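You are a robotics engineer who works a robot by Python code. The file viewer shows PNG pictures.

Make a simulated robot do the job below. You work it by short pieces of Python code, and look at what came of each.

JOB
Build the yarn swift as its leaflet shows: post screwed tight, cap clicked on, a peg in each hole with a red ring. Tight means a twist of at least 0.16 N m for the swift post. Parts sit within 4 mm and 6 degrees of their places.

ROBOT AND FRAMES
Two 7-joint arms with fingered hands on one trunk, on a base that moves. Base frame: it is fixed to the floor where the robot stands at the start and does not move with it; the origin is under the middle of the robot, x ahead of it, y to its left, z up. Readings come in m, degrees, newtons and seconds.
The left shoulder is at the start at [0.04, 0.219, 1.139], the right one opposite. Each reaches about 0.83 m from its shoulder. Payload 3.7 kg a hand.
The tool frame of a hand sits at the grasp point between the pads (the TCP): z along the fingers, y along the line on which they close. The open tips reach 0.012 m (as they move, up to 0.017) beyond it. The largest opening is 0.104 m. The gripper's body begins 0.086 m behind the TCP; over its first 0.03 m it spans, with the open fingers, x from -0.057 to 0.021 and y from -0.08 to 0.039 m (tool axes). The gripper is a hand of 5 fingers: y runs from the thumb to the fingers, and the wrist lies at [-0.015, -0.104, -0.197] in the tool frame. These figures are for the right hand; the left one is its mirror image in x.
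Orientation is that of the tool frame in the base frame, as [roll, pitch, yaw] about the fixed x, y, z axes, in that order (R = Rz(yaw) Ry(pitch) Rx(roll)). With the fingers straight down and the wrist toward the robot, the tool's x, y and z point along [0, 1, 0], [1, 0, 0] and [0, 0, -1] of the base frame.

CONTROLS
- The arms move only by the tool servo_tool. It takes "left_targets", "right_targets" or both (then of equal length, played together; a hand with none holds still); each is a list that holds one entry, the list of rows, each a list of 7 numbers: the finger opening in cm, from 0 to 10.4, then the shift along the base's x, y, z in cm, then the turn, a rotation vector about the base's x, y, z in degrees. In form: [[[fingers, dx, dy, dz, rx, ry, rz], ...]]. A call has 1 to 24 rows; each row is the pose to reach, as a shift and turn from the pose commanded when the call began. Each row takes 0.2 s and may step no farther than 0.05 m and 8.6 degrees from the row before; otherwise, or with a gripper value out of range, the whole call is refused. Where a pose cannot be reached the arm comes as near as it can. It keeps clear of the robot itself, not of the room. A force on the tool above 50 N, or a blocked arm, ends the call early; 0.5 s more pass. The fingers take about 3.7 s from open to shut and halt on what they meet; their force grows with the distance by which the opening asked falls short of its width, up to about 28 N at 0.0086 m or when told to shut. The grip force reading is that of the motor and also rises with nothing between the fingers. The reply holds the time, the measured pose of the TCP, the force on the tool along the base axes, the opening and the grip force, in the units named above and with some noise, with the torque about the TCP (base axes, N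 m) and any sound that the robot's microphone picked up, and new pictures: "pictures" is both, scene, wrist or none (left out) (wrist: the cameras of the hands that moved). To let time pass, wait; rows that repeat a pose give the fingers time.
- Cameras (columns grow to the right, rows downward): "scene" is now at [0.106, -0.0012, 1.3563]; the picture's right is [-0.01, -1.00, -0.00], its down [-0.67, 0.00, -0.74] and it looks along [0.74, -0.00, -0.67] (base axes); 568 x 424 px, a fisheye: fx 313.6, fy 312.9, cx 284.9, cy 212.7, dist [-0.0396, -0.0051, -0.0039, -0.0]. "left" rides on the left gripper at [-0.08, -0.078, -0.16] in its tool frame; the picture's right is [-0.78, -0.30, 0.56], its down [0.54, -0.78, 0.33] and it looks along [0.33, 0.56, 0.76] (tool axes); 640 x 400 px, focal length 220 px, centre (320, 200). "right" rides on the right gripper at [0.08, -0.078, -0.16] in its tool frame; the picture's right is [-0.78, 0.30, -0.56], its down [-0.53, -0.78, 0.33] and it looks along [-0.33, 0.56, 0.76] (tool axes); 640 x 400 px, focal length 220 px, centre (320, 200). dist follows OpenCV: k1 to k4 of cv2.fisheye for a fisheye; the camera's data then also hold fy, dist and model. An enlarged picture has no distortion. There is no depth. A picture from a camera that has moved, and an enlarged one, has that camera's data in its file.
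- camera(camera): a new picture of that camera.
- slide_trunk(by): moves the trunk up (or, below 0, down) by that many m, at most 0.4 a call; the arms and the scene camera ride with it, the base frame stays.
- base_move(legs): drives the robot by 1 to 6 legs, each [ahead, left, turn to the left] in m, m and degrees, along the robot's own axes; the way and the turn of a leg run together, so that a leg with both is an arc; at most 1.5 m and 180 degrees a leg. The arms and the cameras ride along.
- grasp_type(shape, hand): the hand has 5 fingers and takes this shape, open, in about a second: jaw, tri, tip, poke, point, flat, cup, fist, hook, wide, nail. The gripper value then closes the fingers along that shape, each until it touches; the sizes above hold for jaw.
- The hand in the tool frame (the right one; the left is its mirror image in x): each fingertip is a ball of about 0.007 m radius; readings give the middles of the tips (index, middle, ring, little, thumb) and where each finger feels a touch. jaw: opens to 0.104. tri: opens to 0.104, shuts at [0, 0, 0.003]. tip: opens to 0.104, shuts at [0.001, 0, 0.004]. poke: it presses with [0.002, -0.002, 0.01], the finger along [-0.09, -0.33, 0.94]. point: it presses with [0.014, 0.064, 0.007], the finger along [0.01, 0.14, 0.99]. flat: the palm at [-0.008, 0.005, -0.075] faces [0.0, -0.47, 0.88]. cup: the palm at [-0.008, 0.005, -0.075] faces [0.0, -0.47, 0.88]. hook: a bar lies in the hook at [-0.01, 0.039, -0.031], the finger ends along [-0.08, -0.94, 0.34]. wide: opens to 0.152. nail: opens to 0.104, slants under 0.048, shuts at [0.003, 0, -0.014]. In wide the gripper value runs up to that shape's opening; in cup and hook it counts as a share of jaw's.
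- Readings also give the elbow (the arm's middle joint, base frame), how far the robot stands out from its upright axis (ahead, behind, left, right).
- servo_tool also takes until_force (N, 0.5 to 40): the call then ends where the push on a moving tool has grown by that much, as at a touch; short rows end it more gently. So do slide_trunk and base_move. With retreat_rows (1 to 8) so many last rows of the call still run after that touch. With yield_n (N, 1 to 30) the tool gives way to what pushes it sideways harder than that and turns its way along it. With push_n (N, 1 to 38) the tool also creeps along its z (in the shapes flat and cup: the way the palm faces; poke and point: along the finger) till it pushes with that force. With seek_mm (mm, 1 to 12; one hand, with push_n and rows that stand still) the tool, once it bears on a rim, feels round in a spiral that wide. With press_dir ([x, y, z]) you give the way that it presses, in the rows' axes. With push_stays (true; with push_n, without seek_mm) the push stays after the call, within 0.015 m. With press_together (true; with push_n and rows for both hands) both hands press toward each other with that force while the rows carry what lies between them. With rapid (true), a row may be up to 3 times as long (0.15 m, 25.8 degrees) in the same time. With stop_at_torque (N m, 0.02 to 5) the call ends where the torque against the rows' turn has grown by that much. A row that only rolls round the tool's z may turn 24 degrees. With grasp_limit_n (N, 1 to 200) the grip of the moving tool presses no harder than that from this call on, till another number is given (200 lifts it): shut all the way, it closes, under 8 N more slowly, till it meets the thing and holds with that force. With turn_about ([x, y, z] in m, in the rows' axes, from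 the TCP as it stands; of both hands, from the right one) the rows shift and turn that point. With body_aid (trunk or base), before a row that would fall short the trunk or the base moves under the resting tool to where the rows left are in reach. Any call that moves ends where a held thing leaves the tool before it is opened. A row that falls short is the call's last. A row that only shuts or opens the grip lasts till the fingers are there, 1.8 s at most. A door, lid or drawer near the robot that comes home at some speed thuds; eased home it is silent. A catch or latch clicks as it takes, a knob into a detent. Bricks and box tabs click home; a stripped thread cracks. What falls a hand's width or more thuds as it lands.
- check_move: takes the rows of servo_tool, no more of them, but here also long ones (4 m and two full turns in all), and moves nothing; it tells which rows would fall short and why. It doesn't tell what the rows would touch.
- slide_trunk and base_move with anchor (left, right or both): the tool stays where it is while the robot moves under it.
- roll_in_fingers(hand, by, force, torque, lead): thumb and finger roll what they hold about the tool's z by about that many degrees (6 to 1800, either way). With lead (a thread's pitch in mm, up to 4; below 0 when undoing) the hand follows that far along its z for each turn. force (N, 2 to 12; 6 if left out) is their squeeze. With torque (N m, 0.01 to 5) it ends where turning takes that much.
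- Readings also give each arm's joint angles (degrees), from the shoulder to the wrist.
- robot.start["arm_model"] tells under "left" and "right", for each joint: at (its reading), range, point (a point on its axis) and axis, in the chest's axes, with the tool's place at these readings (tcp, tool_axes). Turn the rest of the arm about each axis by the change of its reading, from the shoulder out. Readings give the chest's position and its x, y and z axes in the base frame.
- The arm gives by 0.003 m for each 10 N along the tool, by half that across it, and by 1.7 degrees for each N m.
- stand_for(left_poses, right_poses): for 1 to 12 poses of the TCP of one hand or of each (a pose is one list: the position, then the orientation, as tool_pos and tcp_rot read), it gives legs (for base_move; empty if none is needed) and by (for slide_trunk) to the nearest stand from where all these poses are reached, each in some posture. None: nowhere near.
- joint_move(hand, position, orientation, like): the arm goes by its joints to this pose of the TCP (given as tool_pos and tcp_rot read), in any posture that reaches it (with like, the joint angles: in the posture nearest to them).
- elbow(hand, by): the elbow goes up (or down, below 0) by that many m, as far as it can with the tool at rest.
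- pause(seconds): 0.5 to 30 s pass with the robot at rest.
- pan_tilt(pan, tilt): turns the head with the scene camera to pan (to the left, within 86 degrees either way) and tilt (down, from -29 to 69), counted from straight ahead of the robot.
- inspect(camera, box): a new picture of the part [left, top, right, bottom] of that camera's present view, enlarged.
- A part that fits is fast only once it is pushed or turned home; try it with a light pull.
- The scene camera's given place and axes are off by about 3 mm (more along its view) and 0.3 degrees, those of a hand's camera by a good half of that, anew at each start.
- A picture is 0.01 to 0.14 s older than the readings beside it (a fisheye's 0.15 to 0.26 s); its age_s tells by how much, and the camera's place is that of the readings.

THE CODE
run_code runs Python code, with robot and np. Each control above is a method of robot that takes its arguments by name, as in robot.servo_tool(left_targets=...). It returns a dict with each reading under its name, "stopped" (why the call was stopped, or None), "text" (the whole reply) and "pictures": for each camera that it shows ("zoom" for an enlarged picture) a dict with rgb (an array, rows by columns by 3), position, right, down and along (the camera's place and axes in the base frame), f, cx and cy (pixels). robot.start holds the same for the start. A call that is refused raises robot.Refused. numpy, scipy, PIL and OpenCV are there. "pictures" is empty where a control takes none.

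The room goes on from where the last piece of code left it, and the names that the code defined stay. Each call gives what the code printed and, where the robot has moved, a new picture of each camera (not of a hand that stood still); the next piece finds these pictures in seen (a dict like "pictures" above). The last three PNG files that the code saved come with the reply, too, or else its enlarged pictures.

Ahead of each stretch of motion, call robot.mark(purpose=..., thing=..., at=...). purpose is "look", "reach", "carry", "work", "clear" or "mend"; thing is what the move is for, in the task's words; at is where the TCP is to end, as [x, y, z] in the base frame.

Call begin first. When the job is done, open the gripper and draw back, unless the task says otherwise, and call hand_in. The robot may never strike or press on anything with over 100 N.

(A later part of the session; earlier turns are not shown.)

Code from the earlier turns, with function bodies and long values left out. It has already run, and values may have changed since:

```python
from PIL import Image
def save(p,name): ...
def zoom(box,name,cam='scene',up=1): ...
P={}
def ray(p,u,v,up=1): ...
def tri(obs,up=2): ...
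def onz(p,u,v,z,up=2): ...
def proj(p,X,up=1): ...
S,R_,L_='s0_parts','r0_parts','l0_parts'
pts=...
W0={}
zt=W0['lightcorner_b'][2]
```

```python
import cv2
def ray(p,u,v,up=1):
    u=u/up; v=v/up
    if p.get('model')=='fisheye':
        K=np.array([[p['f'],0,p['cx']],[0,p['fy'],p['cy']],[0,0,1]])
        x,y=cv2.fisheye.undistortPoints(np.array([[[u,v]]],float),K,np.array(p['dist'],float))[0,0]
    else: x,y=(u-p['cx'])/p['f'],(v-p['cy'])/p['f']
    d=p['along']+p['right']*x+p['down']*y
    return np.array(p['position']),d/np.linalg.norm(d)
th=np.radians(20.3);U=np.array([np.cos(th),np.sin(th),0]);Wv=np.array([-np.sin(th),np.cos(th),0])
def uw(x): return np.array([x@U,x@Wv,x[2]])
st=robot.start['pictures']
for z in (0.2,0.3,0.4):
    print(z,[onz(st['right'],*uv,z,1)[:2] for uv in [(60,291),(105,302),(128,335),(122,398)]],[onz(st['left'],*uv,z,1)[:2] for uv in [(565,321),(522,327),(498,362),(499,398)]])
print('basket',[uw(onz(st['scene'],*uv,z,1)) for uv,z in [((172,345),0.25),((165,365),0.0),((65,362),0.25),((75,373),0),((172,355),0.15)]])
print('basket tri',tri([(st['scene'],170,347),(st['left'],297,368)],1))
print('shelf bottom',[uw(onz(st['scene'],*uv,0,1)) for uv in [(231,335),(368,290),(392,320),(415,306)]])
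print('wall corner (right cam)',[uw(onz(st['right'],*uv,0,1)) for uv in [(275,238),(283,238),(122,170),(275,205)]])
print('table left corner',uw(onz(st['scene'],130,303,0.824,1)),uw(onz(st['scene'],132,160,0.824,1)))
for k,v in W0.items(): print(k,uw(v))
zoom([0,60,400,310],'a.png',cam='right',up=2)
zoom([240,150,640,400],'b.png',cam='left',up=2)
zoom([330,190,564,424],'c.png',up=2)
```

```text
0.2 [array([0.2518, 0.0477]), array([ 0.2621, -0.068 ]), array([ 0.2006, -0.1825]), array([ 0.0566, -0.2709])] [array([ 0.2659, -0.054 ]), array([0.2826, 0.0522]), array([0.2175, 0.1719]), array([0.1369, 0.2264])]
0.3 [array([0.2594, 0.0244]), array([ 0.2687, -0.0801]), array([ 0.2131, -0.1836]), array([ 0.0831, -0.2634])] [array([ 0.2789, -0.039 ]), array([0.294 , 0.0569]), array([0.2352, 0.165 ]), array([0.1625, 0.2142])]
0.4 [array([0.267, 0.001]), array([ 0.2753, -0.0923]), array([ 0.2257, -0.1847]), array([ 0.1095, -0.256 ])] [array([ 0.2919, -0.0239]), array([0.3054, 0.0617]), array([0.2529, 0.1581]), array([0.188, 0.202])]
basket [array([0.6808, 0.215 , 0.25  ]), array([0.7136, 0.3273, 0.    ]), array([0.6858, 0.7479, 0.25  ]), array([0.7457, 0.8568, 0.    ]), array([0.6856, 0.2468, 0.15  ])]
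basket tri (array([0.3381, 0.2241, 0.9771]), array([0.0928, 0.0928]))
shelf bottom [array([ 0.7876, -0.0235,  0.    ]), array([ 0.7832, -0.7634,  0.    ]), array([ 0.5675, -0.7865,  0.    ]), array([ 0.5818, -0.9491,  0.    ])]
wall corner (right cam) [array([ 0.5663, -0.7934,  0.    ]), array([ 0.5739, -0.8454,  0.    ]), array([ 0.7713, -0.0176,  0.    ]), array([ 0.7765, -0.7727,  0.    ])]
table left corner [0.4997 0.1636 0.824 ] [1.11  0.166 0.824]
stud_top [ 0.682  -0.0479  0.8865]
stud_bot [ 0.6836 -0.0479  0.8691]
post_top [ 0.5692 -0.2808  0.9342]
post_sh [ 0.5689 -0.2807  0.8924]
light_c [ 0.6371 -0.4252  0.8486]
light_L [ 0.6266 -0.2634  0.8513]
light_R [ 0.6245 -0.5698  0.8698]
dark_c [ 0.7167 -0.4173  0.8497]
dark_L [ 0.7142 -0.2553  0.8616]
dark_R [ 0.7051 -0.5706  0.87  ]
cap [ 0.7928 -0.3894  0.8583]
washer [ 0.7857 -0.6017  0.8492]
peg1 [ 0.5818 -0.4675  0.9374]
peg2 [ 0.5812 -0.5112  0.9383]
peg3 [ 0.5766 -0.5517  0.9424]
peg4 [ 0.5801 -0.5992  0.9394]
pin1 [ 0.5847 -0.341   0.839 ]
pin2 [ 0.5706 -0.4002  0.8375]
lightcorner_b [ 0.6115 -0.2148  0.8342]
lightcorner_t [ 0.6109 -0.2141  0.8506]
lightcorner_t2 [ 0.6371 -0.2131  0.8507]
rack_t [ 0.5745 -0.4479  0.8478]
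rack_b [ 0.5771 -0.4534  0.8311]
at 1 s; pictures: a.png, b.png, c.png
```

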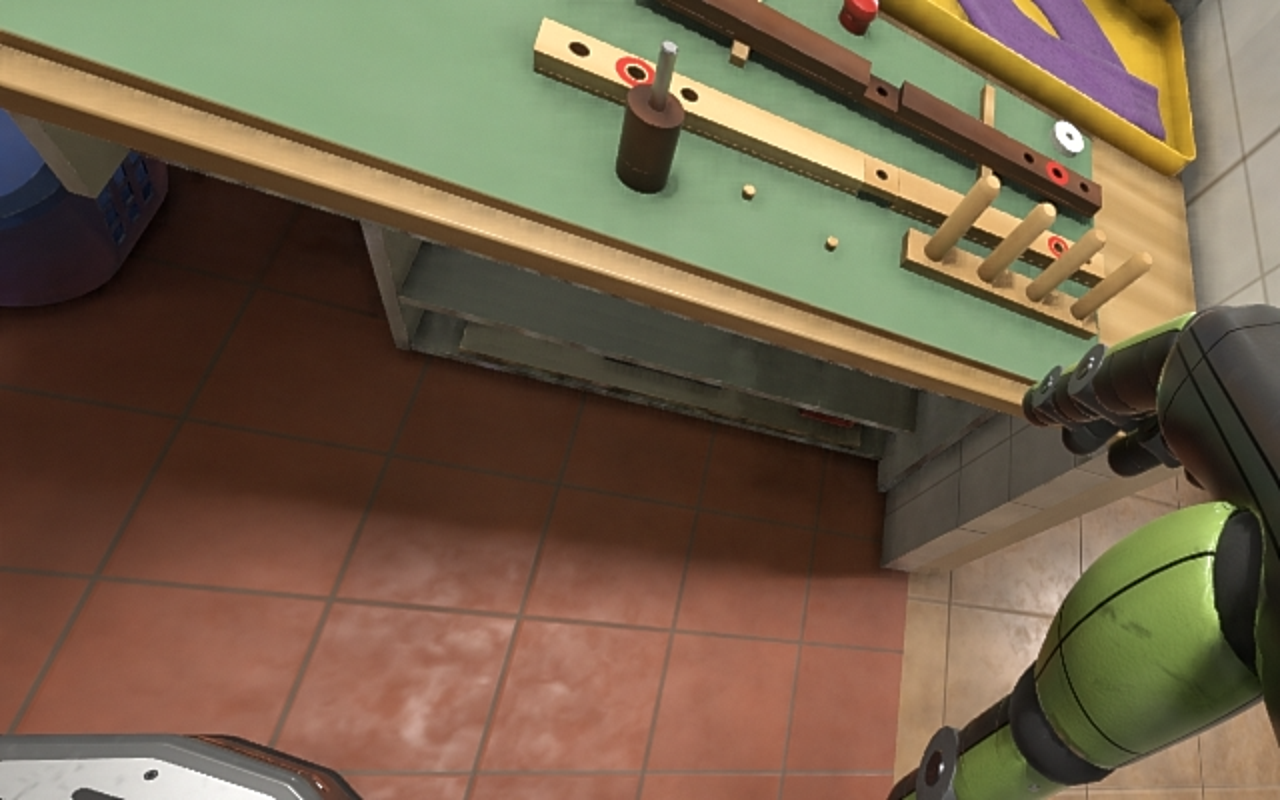

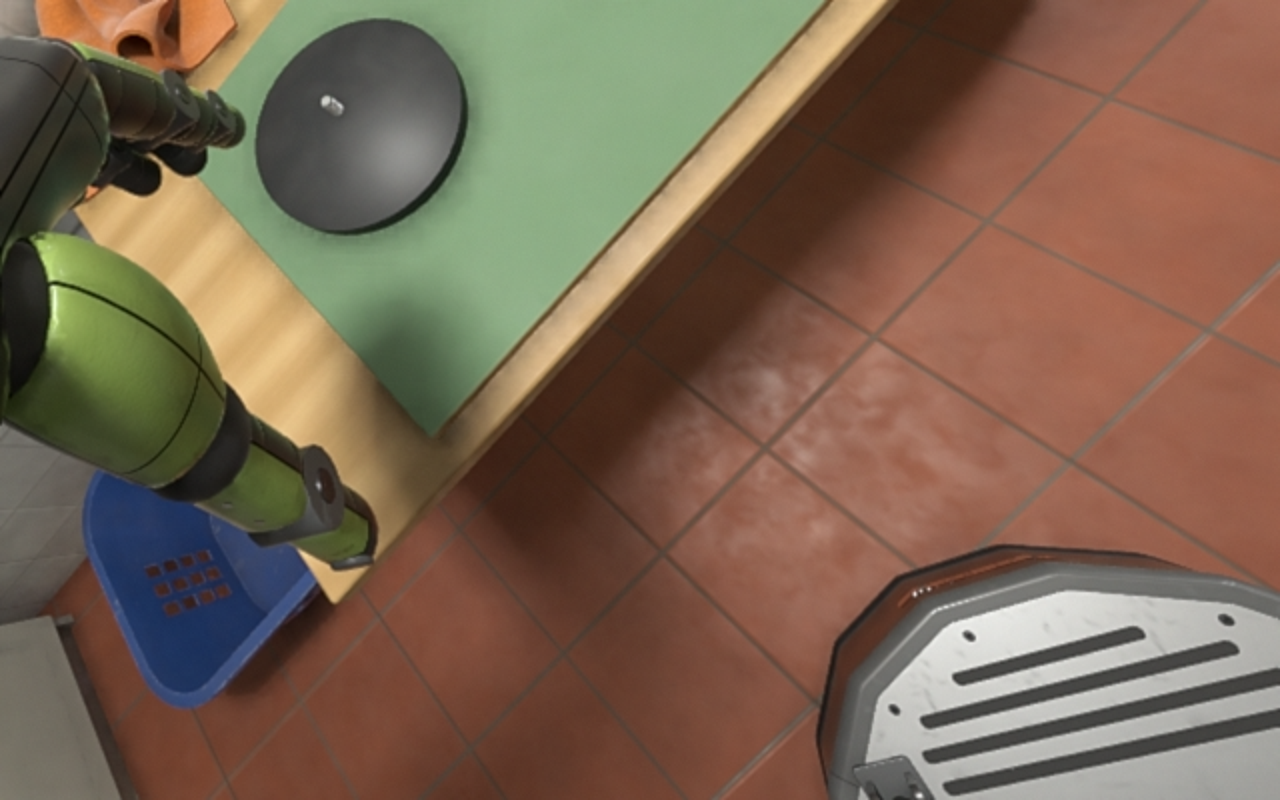

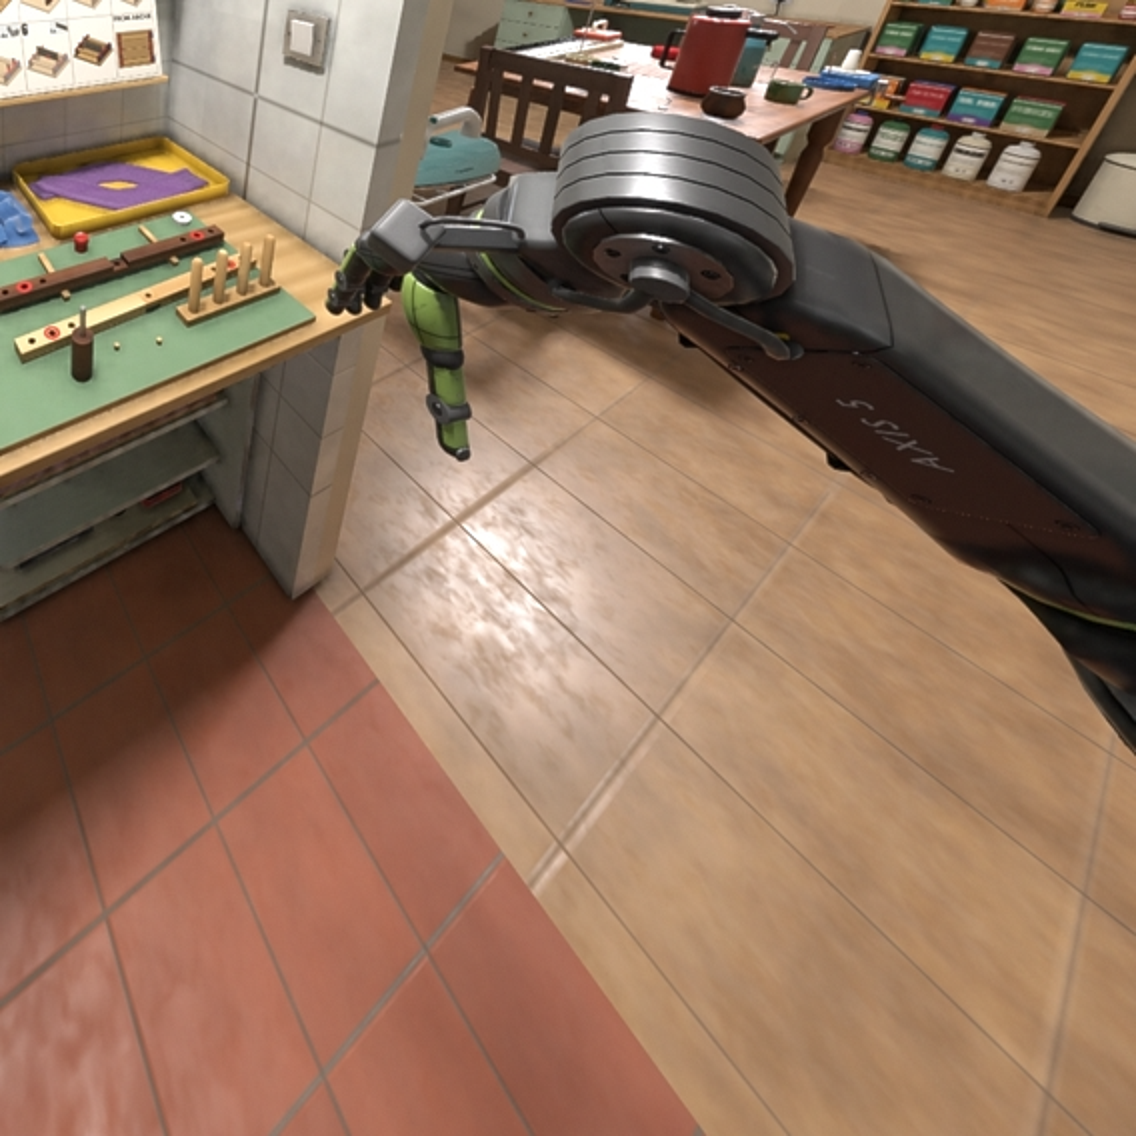

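```python
from scipy.spatial.transform import Rotation as Rot
from scipy.optimize import least_squares
AM=robot.start['arm_model']
def fk(h,q,full=False):
    m=AM[h];R=np.eye(3);t=np.zeros(3);pts=[]
    for i in range(7):
        p=np.array(m['point'][i]);a=np.array(m['axis'][i]);a=a/np.linalg.norm(a)
        pts.append(R@p+t)
        Ri=Rot.from_rotvec(a*np.radians(q[i]-m['at'][i])).as_matrix()
        t=R@(p-Ri@p)+t;R=R@Ri
    T=R@np.array(m['tcp'])+t;RT=R@np.array(m['tool_axes']).T
    return (T,RT,pts) if full else (T,RT)
def Rz(d):return Rot.from_euler('z',d,degrees=True).as_matrix()
def Ry(d):return Rot.from_euler('y',d,degrees=True).as_matrix()
def Rx(d):return Rot.from_euler('x',d,degrees=True).as_matrix()
R0=np.array([[0,1,0],[1,0,0],[0,0,-1.]]).T
def Rdown(yaw):return Rz(yaw)@R0
def ik(h,pos,R,q0=None):
    m=AM[h];rg=np.array(m['range']);q0=np.array(m['at'] if q0 is None else q0,float)
    def f(q):
        T,RT=fk(h,q)
        return np.r_[(T-pos)*1000,Rot.from_matrix(RT@R.T).as_rotvec()*300,(q-q0)*0.002,0.3*((q-rg.mean(1))/(rg[:,1]-rg[:,0])*2)**4]
    s=least_squares(f,np.clip(q0,rg[:,0]+1.01,rg[:,1]-1.01),bounds=(rg[:,0]+1,rg[:,1]-1))
    return s.x,np.linalg.norm(s.fun[:6])
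def test(su,sw,cz,lst,h='right'):
    q=None
    for n,u,w,z,yaw in lst:
        q,e=ik(h,np.array([u-su,w-sw,z-cz]),Rdown(yaw),q)
        el=fk(h,q,True)[2][3]+[su,sw,cz]
        print(n,yaw,np.round(q),round(e,1),el.round(2))
lst=[('post',.569,-.281,.88,20),('post',.569,-.281,.88,60),('post',.569,-.281,.88,90)]+[('stud',.682,-.048,.92,y) for y in (120,100,80,40,0,-20,-40,-60,-80)]+[('stud',.682,-.048,.92,20),('washer',.8,-.61,.84,0),('dark',.717,-.45,.85,0),('darkpl',.682,-.08,1.0,-10),('light',.637,-.46,.84,0),('lightpl',.717,-.048,1.0,80),('cap',.793,-.389,.85,0),('peg1',.59,-.475,.92,0),('peg4',.59,-.6,.92,0),('hfar',.84,-.075,1.06,30),('hleft',.71,.11,1.06,45),('hnear',.525,-.02,1.06,45),('hright',.655,-.205,1.06,20)]
test(0.21,-0.17,1.138,lst)
print()
test(0.21,-0.17,1.22,lst)
```

```text
post 20 [  63.   50.  -78.  141. -141.   83. -112.] 0.0 [ 0.44 -0.62  1.05]
post 60 [  86.   59.  -99.  131. -111.   46. -162.] 0.0 [ 0.43 -0.65  1.12]
post 90 [ 122.   36. -146.  130. -107.   11. -171.] 55.5 [ 0.48 -0.57  1.26]
stud 120 [ 115.  -12. -146.   61. -163.  -57. -103.] 23.2 [ 0.53 -0.31  1.25]
stud 100 [ 118.  -11. -146.   70. -163.  -42.  -88.] 3.2 [ 0.53 -0.32  1.27]
stud 80 [ 123.  -10. -146.   81. -162.  -24.  -72.] 0.0 [ 0.52 -0.32  1.29]
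stud 40 [ 107.    4. -114.   93. -108.   43. -117.] 0.0 [ 0.55 -0.39  1.23]
stud 0 [ 102.   -4. -106.   89. -116.   77.  -80.] 0.0 [ 0.56 -0.34  1.2 ]
stud -20 [ 101.  -11. -106.   81. -111.   88.  -66.] 0.0 [ 0.55 -0.31  1.19]
stud -40 [ 100.  -18. -107.   69. -104.   97.  -55.] 0.0 [ 0.54 -0.27  1.19]
stud -60 [  88.  -22.  -92.   56. -117.  114.  -47.] 3.7 [ 0.53 -0.25  1.13]
stud -80 [  92.  -22.  -98.   52. -101.  114.  -30.] 26.4 [ 0.53 -0.25  1.15]
stud 20 [  98.    3. -103.   93. -120.   67.  -99.] 0.0 [ 0.56 -0.38  1.18]
washer 0 [  83.   62.  -99.   72.  -99.   38. -163.] 0.0 [ 0.41 -0.66  1.12]
dark 0 [  79.   63.  -94.  110. -132.   56. -120.] 0.0 [ 0.4  -0.66  1.11]
darkpl -10 [ 110.   -1. -101.   91. -106.   86.  -77.] 0.0 [ 0.55 -0.36  1.25]
light 0 [  78.   75.  -99.  126. -140.   57. -112.] 0.0 [ 0.35 -0.69  1.12]
lightpl 80 [ 100.   11.  -95.   89.  -90.   49. -171.] 67.5 [ 0.56 -0.43  1.19]
cap 0 [  85.   46.  -99.   93. -127.   55. -118.] 0.0 [ 0.48 -0.6   1.11]
peg1 0 [  83.   87.  -88.  138. -125.   65. -121.] 0.0 [ 0.29 -0.7   1.13]
peg4 0 [  69.  101.  -77.  123. -108.   48. -151.] 0.0 [ 0.21 -0.7   1.16]
hfar 30 [ 102.   -4.  -87.   45.  -96.   65. -158.] 0.0 [ 0.56 -0.35  1.2 ]
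hleft 45 [ 106.  -22.  -90.   47.  -91.   61. -152.] 9.8 [ 0.52 -0.25  1.22]
hnear 45 [ 117.    4.  -89.  112.  -98.   68. -109.] 0.0 [ 0.53 -0.39  1.29]
hright 20 [ 115.   32.  -95.  115. -101.   72. -113.] 0.0 [ 0.5  -0.54  1.26]

post 20 [  48.   50.  -79.  134. -157.   75. -115.] 0.0 [ 0.41 -0.62  1.08]
post 60 [  80.   55. -110.  125. -127.   36. -156.] 0.0 [ 0.44 -0.64  1.18]
post 90 [ 108.   36. -146.  121. -116.    8. -171.] 38.0 [ 0.51 -0.56  1.29]
stud 120 [ 105.  -11. -146.   64. -163.  -47. -110.] 41.7 [ 0.55 -0.32  1.29]
stud 100 [ 107.  -10. -146.   70. -163.  -34.  -95.] 15.8 [ 0.55 -0.32  1.3 ]
stud 80 [ 111.   -9. -146.   78. -163.  -17.  -79.] 4.7 [ 0.54 -0.33  1.32]
stud 40 [  95.    3. -116.   90. -122.   43. -112.] 0.0 [ 0.57 -0.39  1.24]
stud 0 [  89.   -5. -109.   86. -128.   76.  -78.] 0.0 [ 0.56 -0.34  1.21]
stud -20 [  88.  -12. -107.   77. -123.   87.  -65.] 0.0 [ 0.55 -0.31  1.2 ]
stud -40 [  86.  -18. -107.   65. -117.   96.  -54.] 0.0 [ 0.54 -0.27  1.2 ]
stud -60 [  74.  -22.  -90.   53. -132.  111.  -49.] 6.8 [ 0.52 -0.25  1.14]
stud -80 [  76.  -22.  -91.   49. -121.  114.  -32.] 29.0 [ 0.53 -0.25  1.15]
stud 20 [  87.    2. -106.   90. -132.   65.  -97.] 0.0 [ 0.56 -0.38  1.2 ]
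washer 0 [  73.   56. -100.   64.  -98.   28. -165.] 0.0 [ 0.43 -0.64  1.16]
dark 0 [  65.   60.  -90.  103. -143.   50. -116.] 0.0 [ 0.41 -0.65  1.15]
darkpl -10 [  98.   -1. -103.   92. -118.   86.  -73.] 0.0 [ 0.56 -0.36  1.26]
light 0 [  61.   70.  -95.  118. -154.   51. -105.] 0.0 [ 0.36 -0.68  1.16]
lightpl 80 [ 101.    9. -110.   88.  -90.   34. -171.] 59.9 [ 0.56 -0.42  1.27]
cap 0 [  77.   42. -103.   86. -136.   47. -113.] 0.0 [ 0.49 -0.59  1.16]
peg1 0 [  67.   84.  -90.  134. -144.   56. -112.] 0.0 [ 0.3 -0.7  1.2]
peg4 0 [  55.   97.  -79.  119. -124.   35. -139.] 0.0 [ 0.23 -0.71  1.24]
hfar 30 [  94.   -1.  -90.   51. -103.   59. -153.] 0.0 [ 0.56 -0.36  1.24]
hleft 45 [  95.  -22.  -90.   50. -104.   58. -148.] 4.7 [ 0.53 -0.25  1.25]
hnear 45 [ 105.    2.  -94.  116. -115.   69. -102.] 0.0 [ 0.56 -0.38  1.3 ]
hright 20 [ 104.   33.  -99.  119. -115.   70. -106.] 0.0 [ 0.52 -0.54  1.29]
at 1 s; pictures: none, as the robot has not moved
```

```python
def Rof(rpy):return Rot.from_euler('xyz',rpy,degrees=True).as_matrix()
p0=np.array(robot.start['right_tool_pos']);Rr0=Rof(robot.start['right_tcp_rot'])
def chk(su,sw,hd,dz,lst):
    rows=[]
    for n,u,w,z,yaw in lst:
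        p=Rz(-hd)@np.array([u-su,w-sw,z-dz]);R=Rdown(yaw-hd)
        rows.append([5.0,*((p-p0)*100),*Rot.from_matrix(R@Rr0.T).as_rotvec(degrees=True)])
    r=robot.check_move(right_targets=[[list(map(float,x)) for x in rows]])
    print(su,sw,hd,dz,[(i+1,l[0]) for i,l in enumerate(lst)]);print(r['text']);return r
def seqs(dy):
    def hole(a):return .682+.16*np.cos(np.radians(a)),-.048+.16*np.sin(np.radians(a))
    l1=[('post',.569,-.281,.96,40),('post',.569,-.281,.88,40),('stud',.682,-.048,.96,60),('stud',.682,-.048,.92,60),('stud',.682,-.048,.92,0),('stud',.682,-.048,.92,-50),('up',.682,-.048,1.02,0),('washer',.8,-.61,.92,-20),('washer',.8,-.61,.84,-20),('wpl',.682,-.048,1.0,10),('dark',.717,-.45,.85,0),('darkpl',.682-.02,-.075,1.0,dy),('light',.637,-.46,.84,0),('lightpl',.712,-.06,1.0,dy+90),('lightpl',.712,-.06,.95,dy+90)]
    l2=[('cap',.793,-.389,.85,0),('cappl',.682,-.048,1.0,20),('peg1',.59,-.475,.92,0),('peg1',.59,-.475,1.08,0),('h90',*hole(dy+90),1.08,35),('h90',*hole(dy+90),1.03,35),('h0',*hole(dy),1.06,20),('h180',*hole(dy+180),1.06,35),('h270',*hole(dy+270),1.06,25),('peg4',.59,-.6,.92,0)]
    return l1,l2
for cfg in [(0.2,-0.10,0,0.0),(0.2,-0.10,0,0.08),(0.18,-0.07,0,0.08),(0.2,-0.13,10,0.08)]:
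    for l in seqs(-35): chk(*cfg,l)
```

```text
0.2 -0.1 0 0.0 [(1, 'post'), (2, 'post'), (3, 'stud'), (4, 'stud'), (5, 'stud'), (6, 'stud'), (7, 'up'), (8, 'washer'), (9, 'washer'), (10, 'wpl'), (11, 'dark'), (12, 'darkpl'), (13, 'light'), (14, 'lightpl'), (15, 'lightpl')]
every row is in reach
right fingertips at the last pose, as now bent (base frame): [[0.539, 0.092, 0.948], [0.554, 0.083, 0.947], [0.568, 0.073, 0.951], [0.579, 0.063, 0.97], [0.477, -0.008, 0.948]]
0.2 -0.1 0 0.0 [(1, 'cap'), (2, 'cappl'), (3, 'peg1'), (4, 'peg1'), (5, 'h90'), (6, 'h90'), (7, 'h0'), (8, 'h180'), (9, 'h270'), (10, 'peg4')]
every row is in reach
right fingertips at the last pose, as now bent (base frame): [[0.447, -0.493, 0.918], [0.448, -0.51, 0.917], [0.448, -0.527, 0.921], [0.446, -0.542, 0.94], [0.33, -0.499, 0.918]]
0.2 -0.1 0 0.08 [(1, 'post'), (2, 'post'), (3, 'stud'), (4, 'stud'), (5, 'stud'), (6, 'stud'), (7, 'up'), (8, 'washer'), (9, 'washer'), (10, 'wpl'), (11, 'dark'), (12, 'darkpl'), (13, 'light'), (14, 'lightpl'), (15, 'lightpl')]
every row is in reach
right fingertips at the last pose, as now bent (base frame): [[0.539, 0.092, 0.868], [0.554, 0.083, 0.867], [0.568, 0.073, 0.871], [0.579, 0.063, 0.89], [0.477, -0.008, 0.868]]
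0.2 -0.1 0 0.08 [(1, 'cap'), (2, 'cappl'), (3, 'peg1'), (4, 'peg1'), (5, 'h90'), (6, 'h90'), (7, 'h0'), (8, 'h180'), (9, 'h270'), (10, 'peg4')]
every row is in reach
right fingertips at the last pose, as now bent (base frame): [[0.447, -0.493, 0.838], [0.448, -0.51, 0.837], [0.448, -0.527, 0.841], [0.446, -0.542, 0.86], [0.33, -0.499, 0.838]]
0.18 -0.07 0 0.08 [(1, 'post'), (2, 'post'), (3, 'stud'), (4, 'stud'), (5, 'stud'), (6, 'stud'), (7, 'up'), (8, 'washer'), (9, 'washer'), (10, 'wpl'), (11, 'dark'), (12, 'darkpl'), (13, 'light'), (14, 'lightpl'), (15, 'lightpl')]
every row is in reach
right fingertips at the last pose, as now bent (base frame): [[0.559, 0.062, 0.868], [0.574, 0.053, 0.867], [0.588, 0.043, 0.871], [0.599, 0.033, 0.89], [0.497, -0.038, 0.868]]
0.18 -0.07 0 0.08 [(1, 'cap'), (2, 'cappl'), (3, 'peg1'), (4, 'peg1'), (5, 'h90'), (6, 'h90'), (7, 'h0'), (8, 'h180'), (9, 'h270'), (10, 'peg4')]
every row is in reach
right fingertips at the last pose, as now bent (base frame): [[0.467, -0.523, 0.838], [0.468, -0.54, 0.837], [0.468, -0.557, 0.841], [0.466, -0.572, 0.86], [0.35, -0.529, 0.838]]
0.2 -0.13 10 0.08 [(1, 'post'), (2, 'post'), (3, 'stud'), (4, 'stud'), (5, 'stud'), (6, 'stud'), (7, 'up'), (8, 'washer'), (9, 'washer'), (10, 'wpl'), (11, 'dark'), (12, 'darkpl'), (13, 'light'), (14, 'lightpl'), (15, 'lightpl')]
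every row is in reach
right fingertips at the last pose, as now bent (base frame): [[0.552, 0.026, 0.868], [0.565, 0.015, 0.867], [0.577, 0.003, 0.871], [0.586, -0.01, 0.89], [0.474, -0.061, 0.868]]
0.2 -0.13 10 0.08 [(1, 'cap'), (2, 'cappl'), (3, 'peg1'), (4, 'peg1'), (5, 'h90'), (6, 'h90'), (7, 'h0'), (8, 'h180'), (9, 'h270'), (10, 'peg4')]
right hand would fall short: row 10 (row 10: joint 4 at its end (1 is at the shoulder); short by 0.383 m and 21.0 degrees; another posture of the arm reaches the last pose; with body_aid the robot looks for a place from which the rows are in reach)
right fingertips at the last pose, as now bent (base frame): [[0.36, -0.534, 0.838], [0.358, -0.551, 0.837], [0.355, -0.568, 0.841], [0.35, -0.582, 0.86], [0.244, -0.52, 0.838]]
at 1 s; pictures: scene
```

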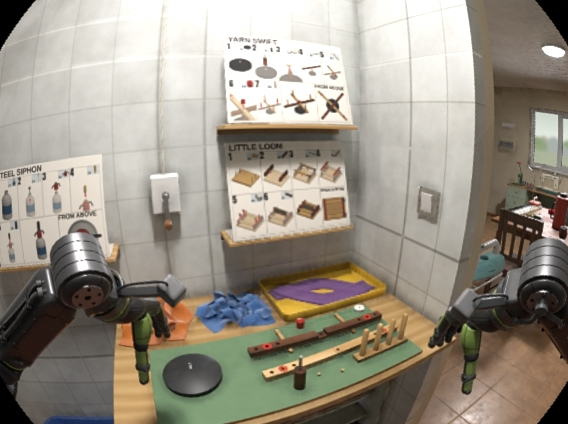

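```python
def Wp(u,w,z): return U*u+Wv*w+np.array([0,0,z])
tg=Wp(0.195,-0.11,0)[:2]-np.array([0.0007,0.0014]);t=np.radians(20.1)
V=np.array([[np.sin(t)/t,-(1-np.cos(t))/t],[(1-np.cos(t))/t,np.sin(t)/t]])
al=np.linalg.solve(V,tg);print(tg,al)
robot.mark(purpose="reach", thing="swift post", at=[float(x) for x in Wp(0.195+0.408,-0.11-0.274,1.075)])
r=robot.base_move(legs=[[float(al[0]),float(al[1]),20.1]])
print(r['stopped'])
r=robot.pan_tilt(pan=-15,tilt=48)
print(r['text'])
```

```text
[ 0.2204 -0.0369] [ 0.2116 -0.0752]
None
time_s: 5.1
left_tool_pos: [0.6051, 0.2949, 1.069]
left_tcp_rot: [-179.9, 0.0, 110.0]
left_force: [1.2, 0.4, 0.8]
left_torque: [0.01, 0.03, 0.01]
left_grip_width: 0.1033
left_gripper_force: 0.1
left_shape: jaw
left_fingertips: [[-0.0066, 0.0577, 0.0026], [0.0104, 0.0596, 0.0052], [0.0276, 0.0598, -0.0005], [0.0429, 0.0575, -0.0192], [-0.0001, -0.0595, 0.0018]]
left_joint angles: [77.8, 42.2, -47.8, 116.6, 60.2, -107.9, 56.3]
left_elbow: [0.3407, 0.457, 1.0982]
right_tool_pos: [0.6961, -0.1559, 1.0746]
right_tcp_rot: [-179.9, -0.1, 110.0]
right_force: [-0.1, 0.0, -0.5]
right_torque: [-0.01, 0.04, -0.01]
right_grip_width: 0.1036
right_gripper_force: 0.1
right_shape: jaw
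right_fingertips: [[0.0058, 0.0579, 0.0029], [-0.0104, 0.0589, 0.0042], [-0.0283, 0.0592, -0.0002], [-0.0439, 0.0567, -0.0185], [-0.0002, -0.0597, 0.0017]]
right_joint angles: [67.5, 61.6, -30.9, 128.2, -107.8, 106.8, -129.7]
right_elbow: [0.572, -0.4349, 1.0929]
trunk travel left (down, up): [-0.376, 0.096]
robot x, y, heading: [0.2181, -0.038, 20.1]
stands out: [0.553, 0.359, 0.496, 0.572]
chest position: [0.2218, -0.0381, 1.1377]
chest axes: [[0.9396, 0.3422, -0.0017], [-0.3422, 0.9396, 0.0005], [0.0018, 0.0001, 1.0]]
head pan, tilt: [-15.0, 47.9]
at 5 s; pictures: scene, right, left
```

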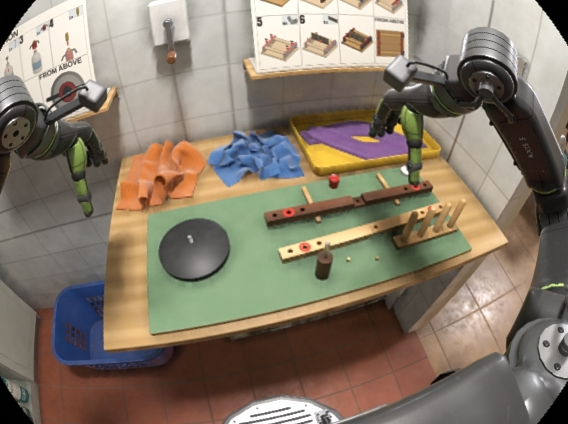

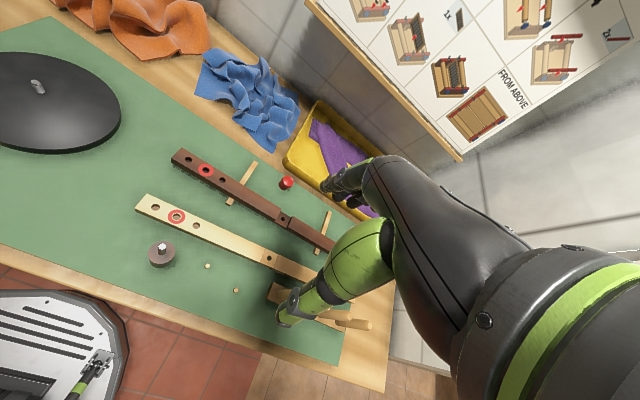

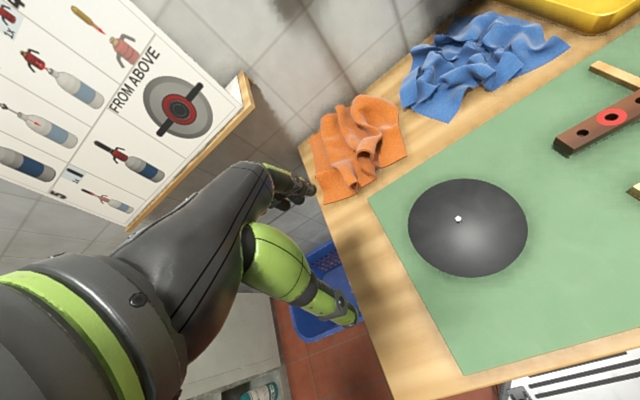

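```python
from PIL import ImageDraw
def cam(c): return robot.camera(camera=c)['pictures'][c]
def zat(c,X,mag=6,full=None):
    full=full or cam(c);H,Wd=full['rgb'].shape[:2]
    u,v=proj(full,X)
    if not(0<=u<Wd and 0<=v<H): return None
    if c=='scene': hw=hh=Wd/mag/2
    else: hw=Wd/mag/2;hh=H/mag/2
    u=np.clip(u,hw,Wd-hw);v=np.clip(v,hh,H-hh)
    p=zoom([round(u-hw),round(v-hh),round(u+hw),round(v+hh)],None,c);p['cam']=c
    return p
def ortho(p,X,half=0.02,res=0.0001,hw=None):
    # top-down view on the plane z=X[2]; picture up = U, picture left = Wv
    hw=hw or half
    a=np.arange(-half,half+res/2,res);b=np.arange(-hw,hw+res/2,res)
    G=np.asarray(X)[None,None]-a[:,None,None]*U-b[None,:,None]*Wv
    uv=proj(p,G).astype(np.float32)-0.5
    return cv2.remap(p['rgb'],uv[...,0],uv[...,1],cv2.INTER_CUBIC),G
def montage(ims,name,cols=4,labels=None):
    h=max(i.shape[0] for i in ims);w=max(i.shape[1] for i in ims);rows=(len(ims)+cols-1)//cols
    M=Image.new('RGB',(w*cols,h*rows));d=ImageDraw.Draw(M)
    for k,i in enumerate(ims):
        M.paste(Image.fromarray(i),(k%cols*w,k//cols*h))
        if labels: d.text((k%cols*w+3,k//cols*h+3),labels[k],fill=(0,0,255))
    M.save(name)
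F1={c:cam(c) for c in('scene','left','right')}
Z1={};ims=[];lab=[]
for k in ['stud_top','post_top','light_c','light_L','dark_c','dark_L','cap','washer','pin1','pin2','dark_R']:
    for c in F1:
        p=zat(c,W0[k],8,F1[c])
        if p is not None:
            Z1[k,c]=p;ims.append(ortho(p,W0[k],0.025,0.0002)[0]);lab.append(k+' '+c)
montage(ims,'a.png',6,lab)
```

```text
at 5 s; pictures: a.png
```

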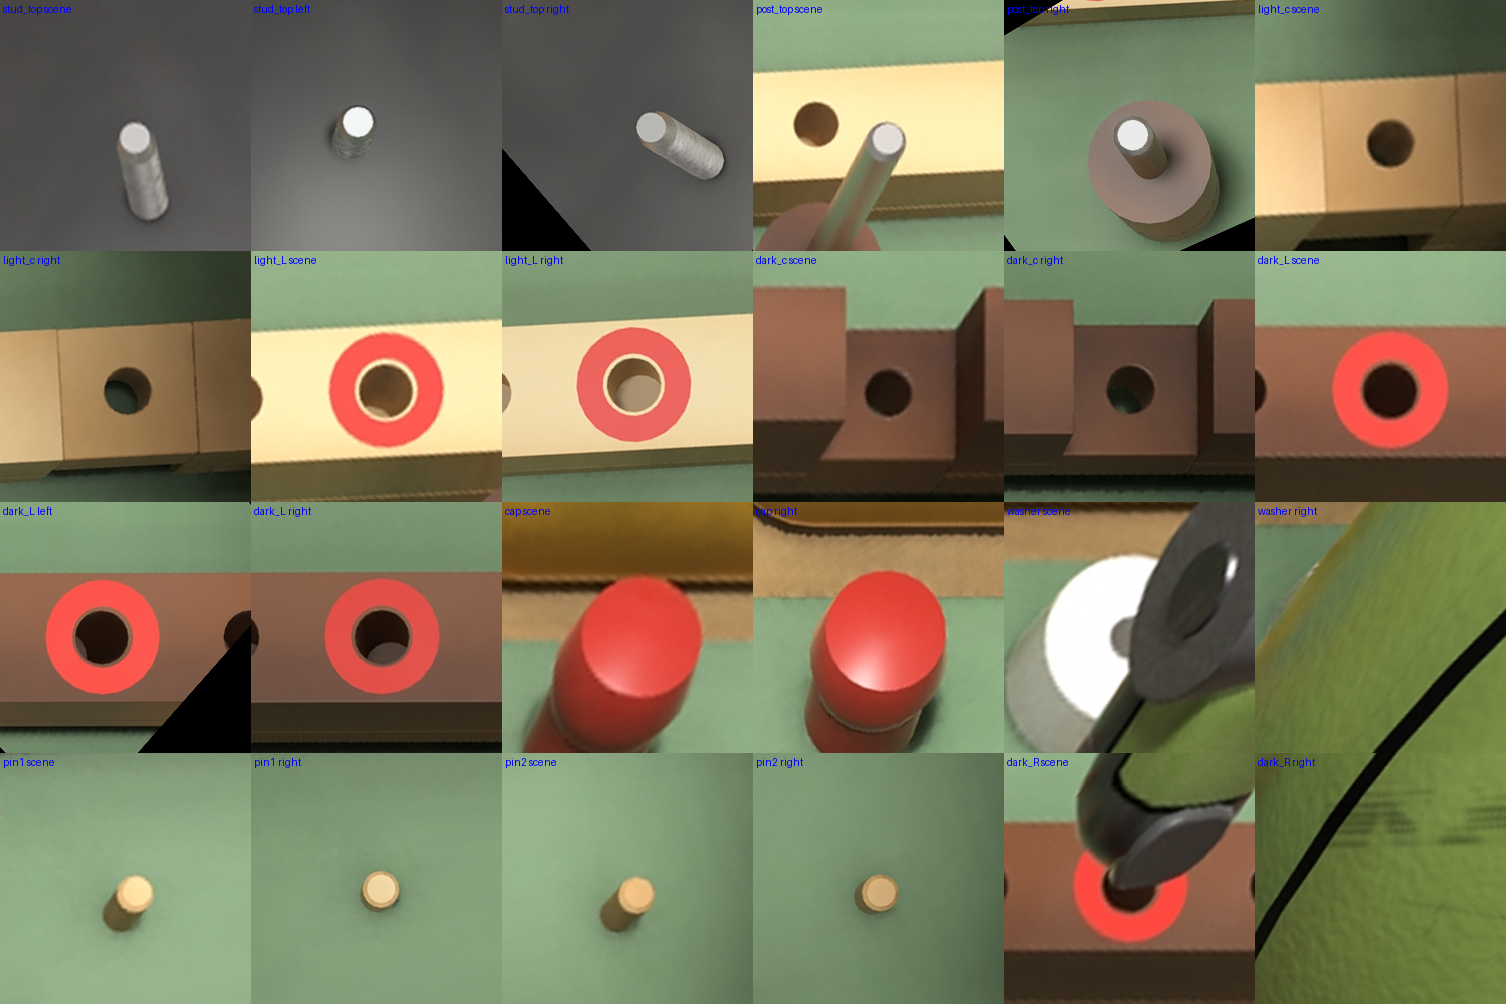

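```python
OBS=[]  # (point, cam, stance, pos, Rcam, normalized xy, sigma)
def Rc(p): 
    M=np.array([p['right'],p['down'],p['along']]).T
    u,s,vt=np.linalg.svd(M);return u@vt
def addX(name,c,p,X,stance=1,sig=0.0012):
    d=Rc(p).T@(np.asarray(X)-p['position']);OBS.append((name,c,stance,np.array(p['position']),Rc(p),d/np.linalg.norm(d),sig))
def tileX(X,px,py,n=251,res=0.0002):
    return np.asarray(X)-((py%n)-n/2)*res*U-((px%n)-n/2)*res*Wv
o1={'stud_top':dict(scene=(135,138),left=(358,122),right=(651,128)),'post_top':dict(scene=(887.5,139),right=(1133,135)),
'light_c':dict(scene=(1390.5,143),right=(127.5,390.5)),'light_L':dict(scene=(386.5,390),right=(634,384.5)),'dark_c':dict(scene=(888.5,392.5),right=(1130.5,389.5)),
'dark_L':dict(scene=(1390.5,389.5),left=(102.5,637),right=(382,636)),'cap':dict(scene=(641.5,636),right=(885.5,631)),'pin1':dict(scene=(136,893),right=(381,889)),'pin2':dict(scene=(637,894),right=(880.5,893))}
for k,d in o1.items():
    for c,uv in d.items(): addX(k,c,Z1[k,c],tileX(W0[k],*uv))
addX('dark_R','scene',Z1['dark_R','scene'],tileX(W0['dark_R'],1130.5,886))
addX('washer','scene',Z1['washer','scene'],tileX(W0['washer'],1131,638))
for k,o in pts.items():
    if k in('stud_bot','post_sh','rack_b','rack_t'):sg=0.004
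    else: sg=0.0016
    for pn,u,v in o:
        c={'s':'scene','r':'right','l':'left'}[pn[0]];oo,d=ray(P[pn],u,v,2);addX(k,c,P[pn],oo+d,0,sg)
CAL={c:np.zeros(6) for c in('scene','left','right')};LM=dict(W0)
def bundle(verbose=True):
    names=sorted({o[0] for o in OBS});idx={n:i for i,n in enumerate(names)};cs=['scene','left','right']
    pri=np.r_[[.003,.003,.005],[.0052]*3,[.0018,.0018,.003],[.003]*3,[.0018,.0018,.003],[.003]*3,.006,.006,.001,.001,.001,.008]
    def f(x,res=False):
        g=x[:24]*pri;X=x[24:].reshape(-1,3);out=[];Rb=Rot.from_rotvec(g[21:24]).as_matrix()
        Rm=[Rot.from_rotvec(g[6*i+3:6*i+6]).as_matrix() for i in range(3)]
        for n,c,s,pos,R,d,sg in OBS:
            i=cs.index(c);Y=X[idx[n]]
            if s==0:Y=Rb@Y+g[18:21]
            e=Rm[i].T@(R.T@(Y-pos)-g[6*i:6*i+3]);e/=np.linalg.norm(e);out.append((e-d)/sg)
        return np.array(out) if res else np.r_[np.ravel(out),x[:24]]
    s=least_squares(f,np.r_[np.zeros(24),np.ravel([LM[n] for n in names])],loss='soft_l1',f_scale=2,x_scale='jac')
    g=s.x[:24]*pri;sd=np.sqrt(np.diag(np.linalg.pinv(s.jac.T@s.jac)))
    for i,c in enumerate(cs):
        CAL[c]=g[6*i:6*i+6];print(c,g[6*i:6*i+3]*1000,np.degrees(g[6*i+3:6*i+6]),'sd',(sd[:24]*pri)[6*i:6*i+3]*1000)
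    print('odo',g[18:21]*1000,np.degrees(g[21:24]),'rms',np.sqrt((f(s.x,True)**2).sum(1).mean()/2))
    for n in names:
        LM[n]=s.x[24:].reshape(-1,3)[idx[n]]
        if verbose is True or (verbose and n in verbose):print(n,uw(LM[n]),(sd[24:].reshape(-1,3)[idx[n]]*1000).round(1))
    for o,e in zip(OBS,f(s.x,True)):
        if np.linalg.norm(e)>2.5:print('outlier',o[:3],np.linalg.norm(e))
bundle()
def cal(p,c=None):
    c=c or p['cam'];q=dict(p);R=Rc(p);q['position']=p['position']+R@CAL[c][:3];R2=R@Rot.from_rotvec(CAL[c][3:]).as_matrix()
    q['right'],q['down'],q['along']=R2.T;q['raw']=p;return q
Image.fromarray(Z1['stud_top','right']['rgb']).resize((1280,800),Image.BICUBIC).save('a.png')
```

```text
scene [-1.7034 -0.2339 -0.9088] [-0.1323 -0.0252  0.0195] sd [1.8516 1.8636 1.3924]
left [-0.204  -1.0751 -0.834 ] [-0.1283  0.008  -0.0825] sd [1.3941 1.3787 2.2484]
right [-0.3733  0.6989 -0.091 ] [-0.0473  0.0985  0.23  ] sd [1.4651 1.3808 2.0225]
odo [3.5277 0.0359 0.5744] [-0.0006 -0.0254  0.1043] rms 0.34955679659775585
cap [ 0.796  -0.393   0.8518] [3.6 1.7 4. ]
dark_L [ 0.7152 -0.2562  0.8559] [2.6 1.5 3.6]
dark_R [ 0.7146 -0.5811  0.8559] [6.2 3.3 5.8]
dark_c [ 0.7155 -0.4191  0.8459] [3.1 1.8 4. ]
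light_L [ 0.6261 -0.2644  0.8469] [2.2 1.5 3.7]
light_R [ 0.6367 -0.5841  0.8513] [11.   4.6  9.7]
light_c [ 0.6347 -0.4265  0.8455] [2.6 1.9 3.9]
lightcorner_b [ 0.6102 -0.2149  0.8304] [2.5 1.6 4.1]
lightcorner_t [ 0.6094 -0.2144  0.8473] [2.4 1.5 3.9]
lightcorner_t2 [ 0.636  -0.2134  0.847 ] [2.6 1.6 4. ]
peg1 [ 0.5885 -0.4746  0.9256] [6.5 2.5 6. ]
peg2 [ 0.5896 -0.5211  0.9248] [8.  3.3 7. ]
peg3 [ 0.5871 -0.5652  0.9265] [10.   4.5  8.2]
peg4 [ 0.5938 -0.618   0.9205] [13.4  6.7 10.3]
pin1 [ 0.5829 -0.3421  0.8354] [2.2 1.6 3.8]
pin2 [ 0.5677 -0.401   0.8349] [2.2 1.8 3.8]
post_sh [ 0.5667 -0.281   0.8898] [3.3 2.  4.6]
post_top [ 0.5674 -0.2813  0.9315] [1.9 1.5 3.2]
rack_b [ 0.5746 -0.4544  0.8278] [4.7 3.  5.9]
rack_t [ 0.5721 -0.4483  0.8453] [4.5 3.  5.7]
stud_bot [ 0.6856 -0.0469  0.8619] [13.   5.2 16.7]
stud_top [ 0.686  -0.0462  0.8773] [2.1 1.8 3.4]
washer [ 0.7964 -0.6128  0.8349] [7.9 3.5 6.4]
at 5 s; pictures: a.png
```

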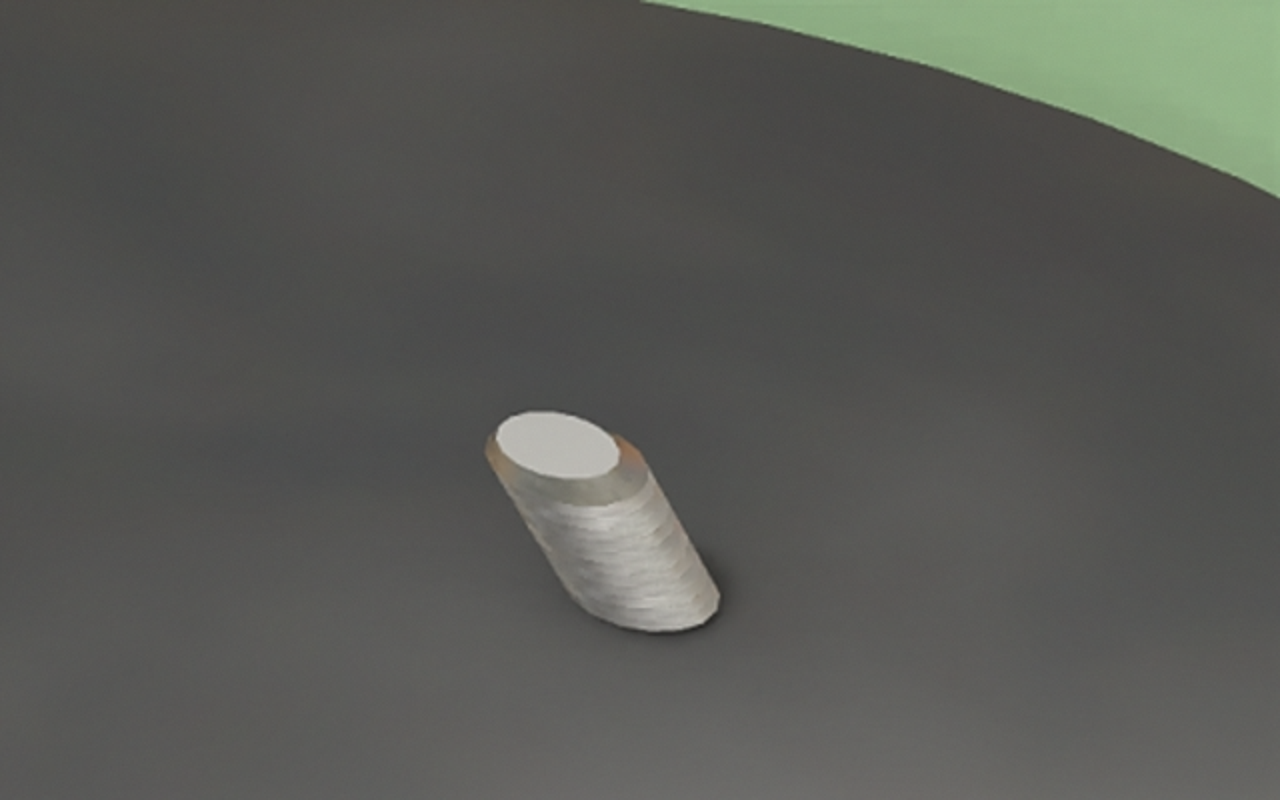

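```python
from scipy.ndimage import gaussian_filter1d
ST={}
def upd(r):
    ST.update({k:v for k,v in r.items() if k not in('pictures',)});return r
upd(r)
def pose(h):return np.array(ST[h+'_tool_pos']),Rof(ST[h+'_tcp_rot'])
def RD(yaw):return Rdown(yaw+20.3)
def yawof(R):
    y=R[:,1];return np.degrees(np.arctan2(y[1],y[0]))-20.3
KNOWN=set(robot.start.keys())
def show(r,h='right'):
    p,R=pose(h)
    print('t',r['time_s'],h,'uw',uw(p),'yaw %.1f'%yawof(R),'rot',r[h+'_tcp_rot'],'F(uw)',uw(np.array(r[h+'_force'])).round(1),'T(uw)',uw(np.array(r[h+'_torque'])).round(3),'grip',r[h+'_grip_width'],r[h+'_gripper_force'],'stopped:',r['stopped'])
    print('   q',r[h+'_joint angles'],'elbow',uw(np.array(r[h+'_elbow'])).round(3),'chest z',r['chest position'][2],{k:v for k,v in r.items() if k not in KNOWN})
    ex=[l for l in r['text'].split('\n') if l.split(':')[0] not in KNOWN]
    if ex:print('   ',ex)
def plan(h,wps,g,v=0.2,w=30,rnd=0.02,nmin=2):
    # wps: list of (pos,R); smooth rows through them
    p,R=pose(h);Ps=[p];Rs=[R]
    for a,b in wps:Ps.append(np.array(a,float));Rs.append(Rs[-1] if b is None else b)
    X=np.array([np.r_[a-p,Rot.from_matrix(b@R.T).as_rotvec(degrees=True)] for a,b in zip(Ps,Rs)])
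    D=np.diff(X,axis=0);T=np.r_[0,np.cumsum(np.maximum(np.maximum(np.linalg.norm(D[:,:3],axis=1)/v,np.linalg.norm(D[:,3:],axis=1)/w),1e-4))]
    tt=np.linspace(0,T[-1],600);Y=np.array([np.interp(tt,T,X[:,i]) for i in range(6)]).T
    if len(wps)>1 and rnd>0:
        Yp=np.vstack([2*Y[0]-Y[:0:-1],Y,2*Y[-1]-Y[-2::-1]]);Y=gaussian_filter1d(Yp,min(rnd/v/tt[1],140),axis=0)[599:1199]
    ta=min(0.4,T[-1]);n=max(nmin,int(np.ceil((T[-1]+ta)/0.2)));a=ta/(T[-1]+ta)
    s=np.linspace(0,1,1001);vel=np.minimum(1,np.minimum(s,1-s)/a);c=np.cumsum(vel);c/=c[-1]
    ss=np.interp(np.arange(1,n+1)/n,s,c)*T[-1]
    Z=np.array([np.interp(ss,tt,Y[:,i]) for i in range(6)]).T;Z[-1]=X[-1]
    gs=np.interp(ss,T,g) if np.ndim(g) else [g]*n
    return [[float(gg),*map(float,z[:3]*100),*map(float,z[3:])] for gg,z in zip(gs,Z)]
def run(h,rows,check=True,quiet=False,**kw):
    assert len(rows)<=24,len(rows)
    if check:
        c=robot.check_move(**{h+'_targets':[rows]})
        if 'every row is in reach' not in c['text']: print(c['text']);raise RuntimeError('reach')
    r=upd(robot.servo_tool(**{h+'_targets':[rows]},**kw))
    if not quiet:show(r,h)
    return r
def go(h,wps,g,v=0.2,w=30,rnd=0.02,nmin=2,**kw):return run(h,plan(h,wps,g,v,w,rnd,nmin),**kw)
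def mark(pu,thing,at):robot.mark(purpose=pu,thing=thing,at=[float(x) for x in at])
pt=LM['post_top']
mark('reach','swift post',[pt[0],pt[1],0.874])
r=upd(robot.grasp_type(shape='tri',hand='right'));print(r['right_fingertips'])
rows=plan('right',[([pt[0],pt[1],0.955],RD(30))],5.5,v=0.15)
print(np.array(rows));print(robot.check_move(right_targets=[rows])['text'],pt)
```

```text
[[0.008, 0.0577, 0.0027], [-0.009, 0.0599, 0.0037], [-0.0249, -0.0069, -0.0524], [-0.0369, -0.0102, -0.0562], [-0.0002, -0.0597, 0.0017]]
[[  5.5     -0.2652   0.3567  -0.4791  -0.001   -0.0056   1.2138]
 [  5.5     -1.0567   1.4213  -1.9088  -0.0039  -0.0225   4.8359]
 [  5.5     -2.183    2.9362  -3.9434  -0.0081  -0.0465   9.9903]
 [  5.5     -3.315    4.4587  -5.9882  -0.0123  -0.0706  15.1707]
 [  5.5     -4.4469   5.9812  -8.033   -0.0164  -0.0947  20.351 ]
 [  5.5     -5.5726   7.4953 -10.0664  -0.0206  -0.1187  25.5025]
 [  5.5     -6.3599   8.5542 -11.4885  -0.0235  -0.1354  29.1054]
 [  5.5     -6.6209   8.9052 -11.96    -0.0245  -0.141   30.2999]]
every row is in reach
right fingertips at the last pose, as now bent (base frame): [[0.661, -0.016, 0.953], [0.674, -0.026, 0.952], [0.645, -0.087, 1.008], [0.652, -0.097, 1.012], [0.592, -0.112, 0.954]] [ 0.6298 -0.0669  0.9315]
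at 6 s; pictures: scene
```

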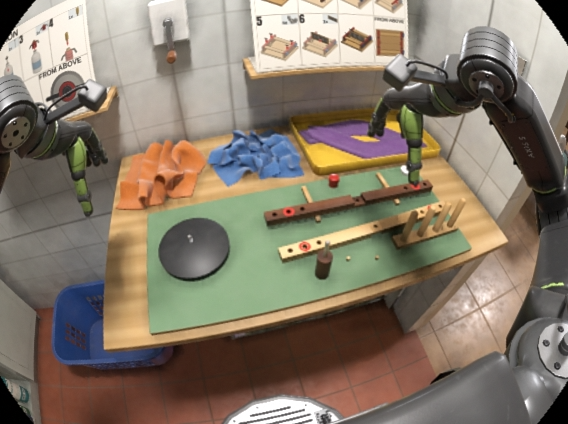

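```python
r=run('right',rows);print(r['right_fingertips'])
def survey(names,cams,fn='a.png',half=0.025,res=0.0002,cols=6,mag=None):
    Z=[];ims=[];lab=[]
    for c in cams:
        full=cam(c)
        for k in names:
            X=LM[k].copy();d=np.linalg.norm(X-full['position'])
            if c!='scene':
                cs=max((X-full['position'])@full['along']/d,0.1);m=np.clip(400/(220*2.6*half/d/cs**1.5),2,8)
            else: m=8
            p=zat(c,X,mag or m,full)
            if p is not None:
                q=cal(p);Z.append((k,c,q,X));im=ortho(q,X,half,res)[0].copy();n=im.shape[0]
                im[n//2,n//2-3:n//2+4]=(0,255,255);im[n//2-3:n//2+4,n//2]=(0,255,255)
                ims.append(im);lab.append('%d %s %s'%(len(Z)-1,k,c))
    montage(ims,fn,min(cols,len(ims)),lab);return Z
Z=survey(['stud_top','post_top','light_c','light_L','light_R','dark_c','dark_L','dark_R','cap','washer','pin1','pin2','peg1','peg2','peg3','peg4'],['right','scene'])
```

```text
t 8.7 right uw [ 0.5681 -0.2804  0.9569] yaw 29.9 rot [-179.8, 0.0, 140.2] F(uw) [ 0.8 -0.3  0.3] T(uw) [ 0.006 -0.013 -0.01 ] grip 0.0545 0.1 stopped: None
   q [53.0, 58.6, -43.4, 138.7, -115.9, 84.1, -141.9] elbow [ 0.38  -0.596  1.043] chest z 1.1375 {"right joints allow a turn about the tool's z of": [320.0, -20.0]}
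    ["right joints allow a turn about the tool's z of: [320.0, -20.0]"]
[[0.009, 0.0339, 0.0041], [-0.0081, 0.0345, 0.004], [-0.0248, -0.0069, -0.0555], [-0.0375, -0.0092, -0.0606], [-0.0004, -0.0358, 0.003]]
at 9 s; pictures: scene, right, a.png
```

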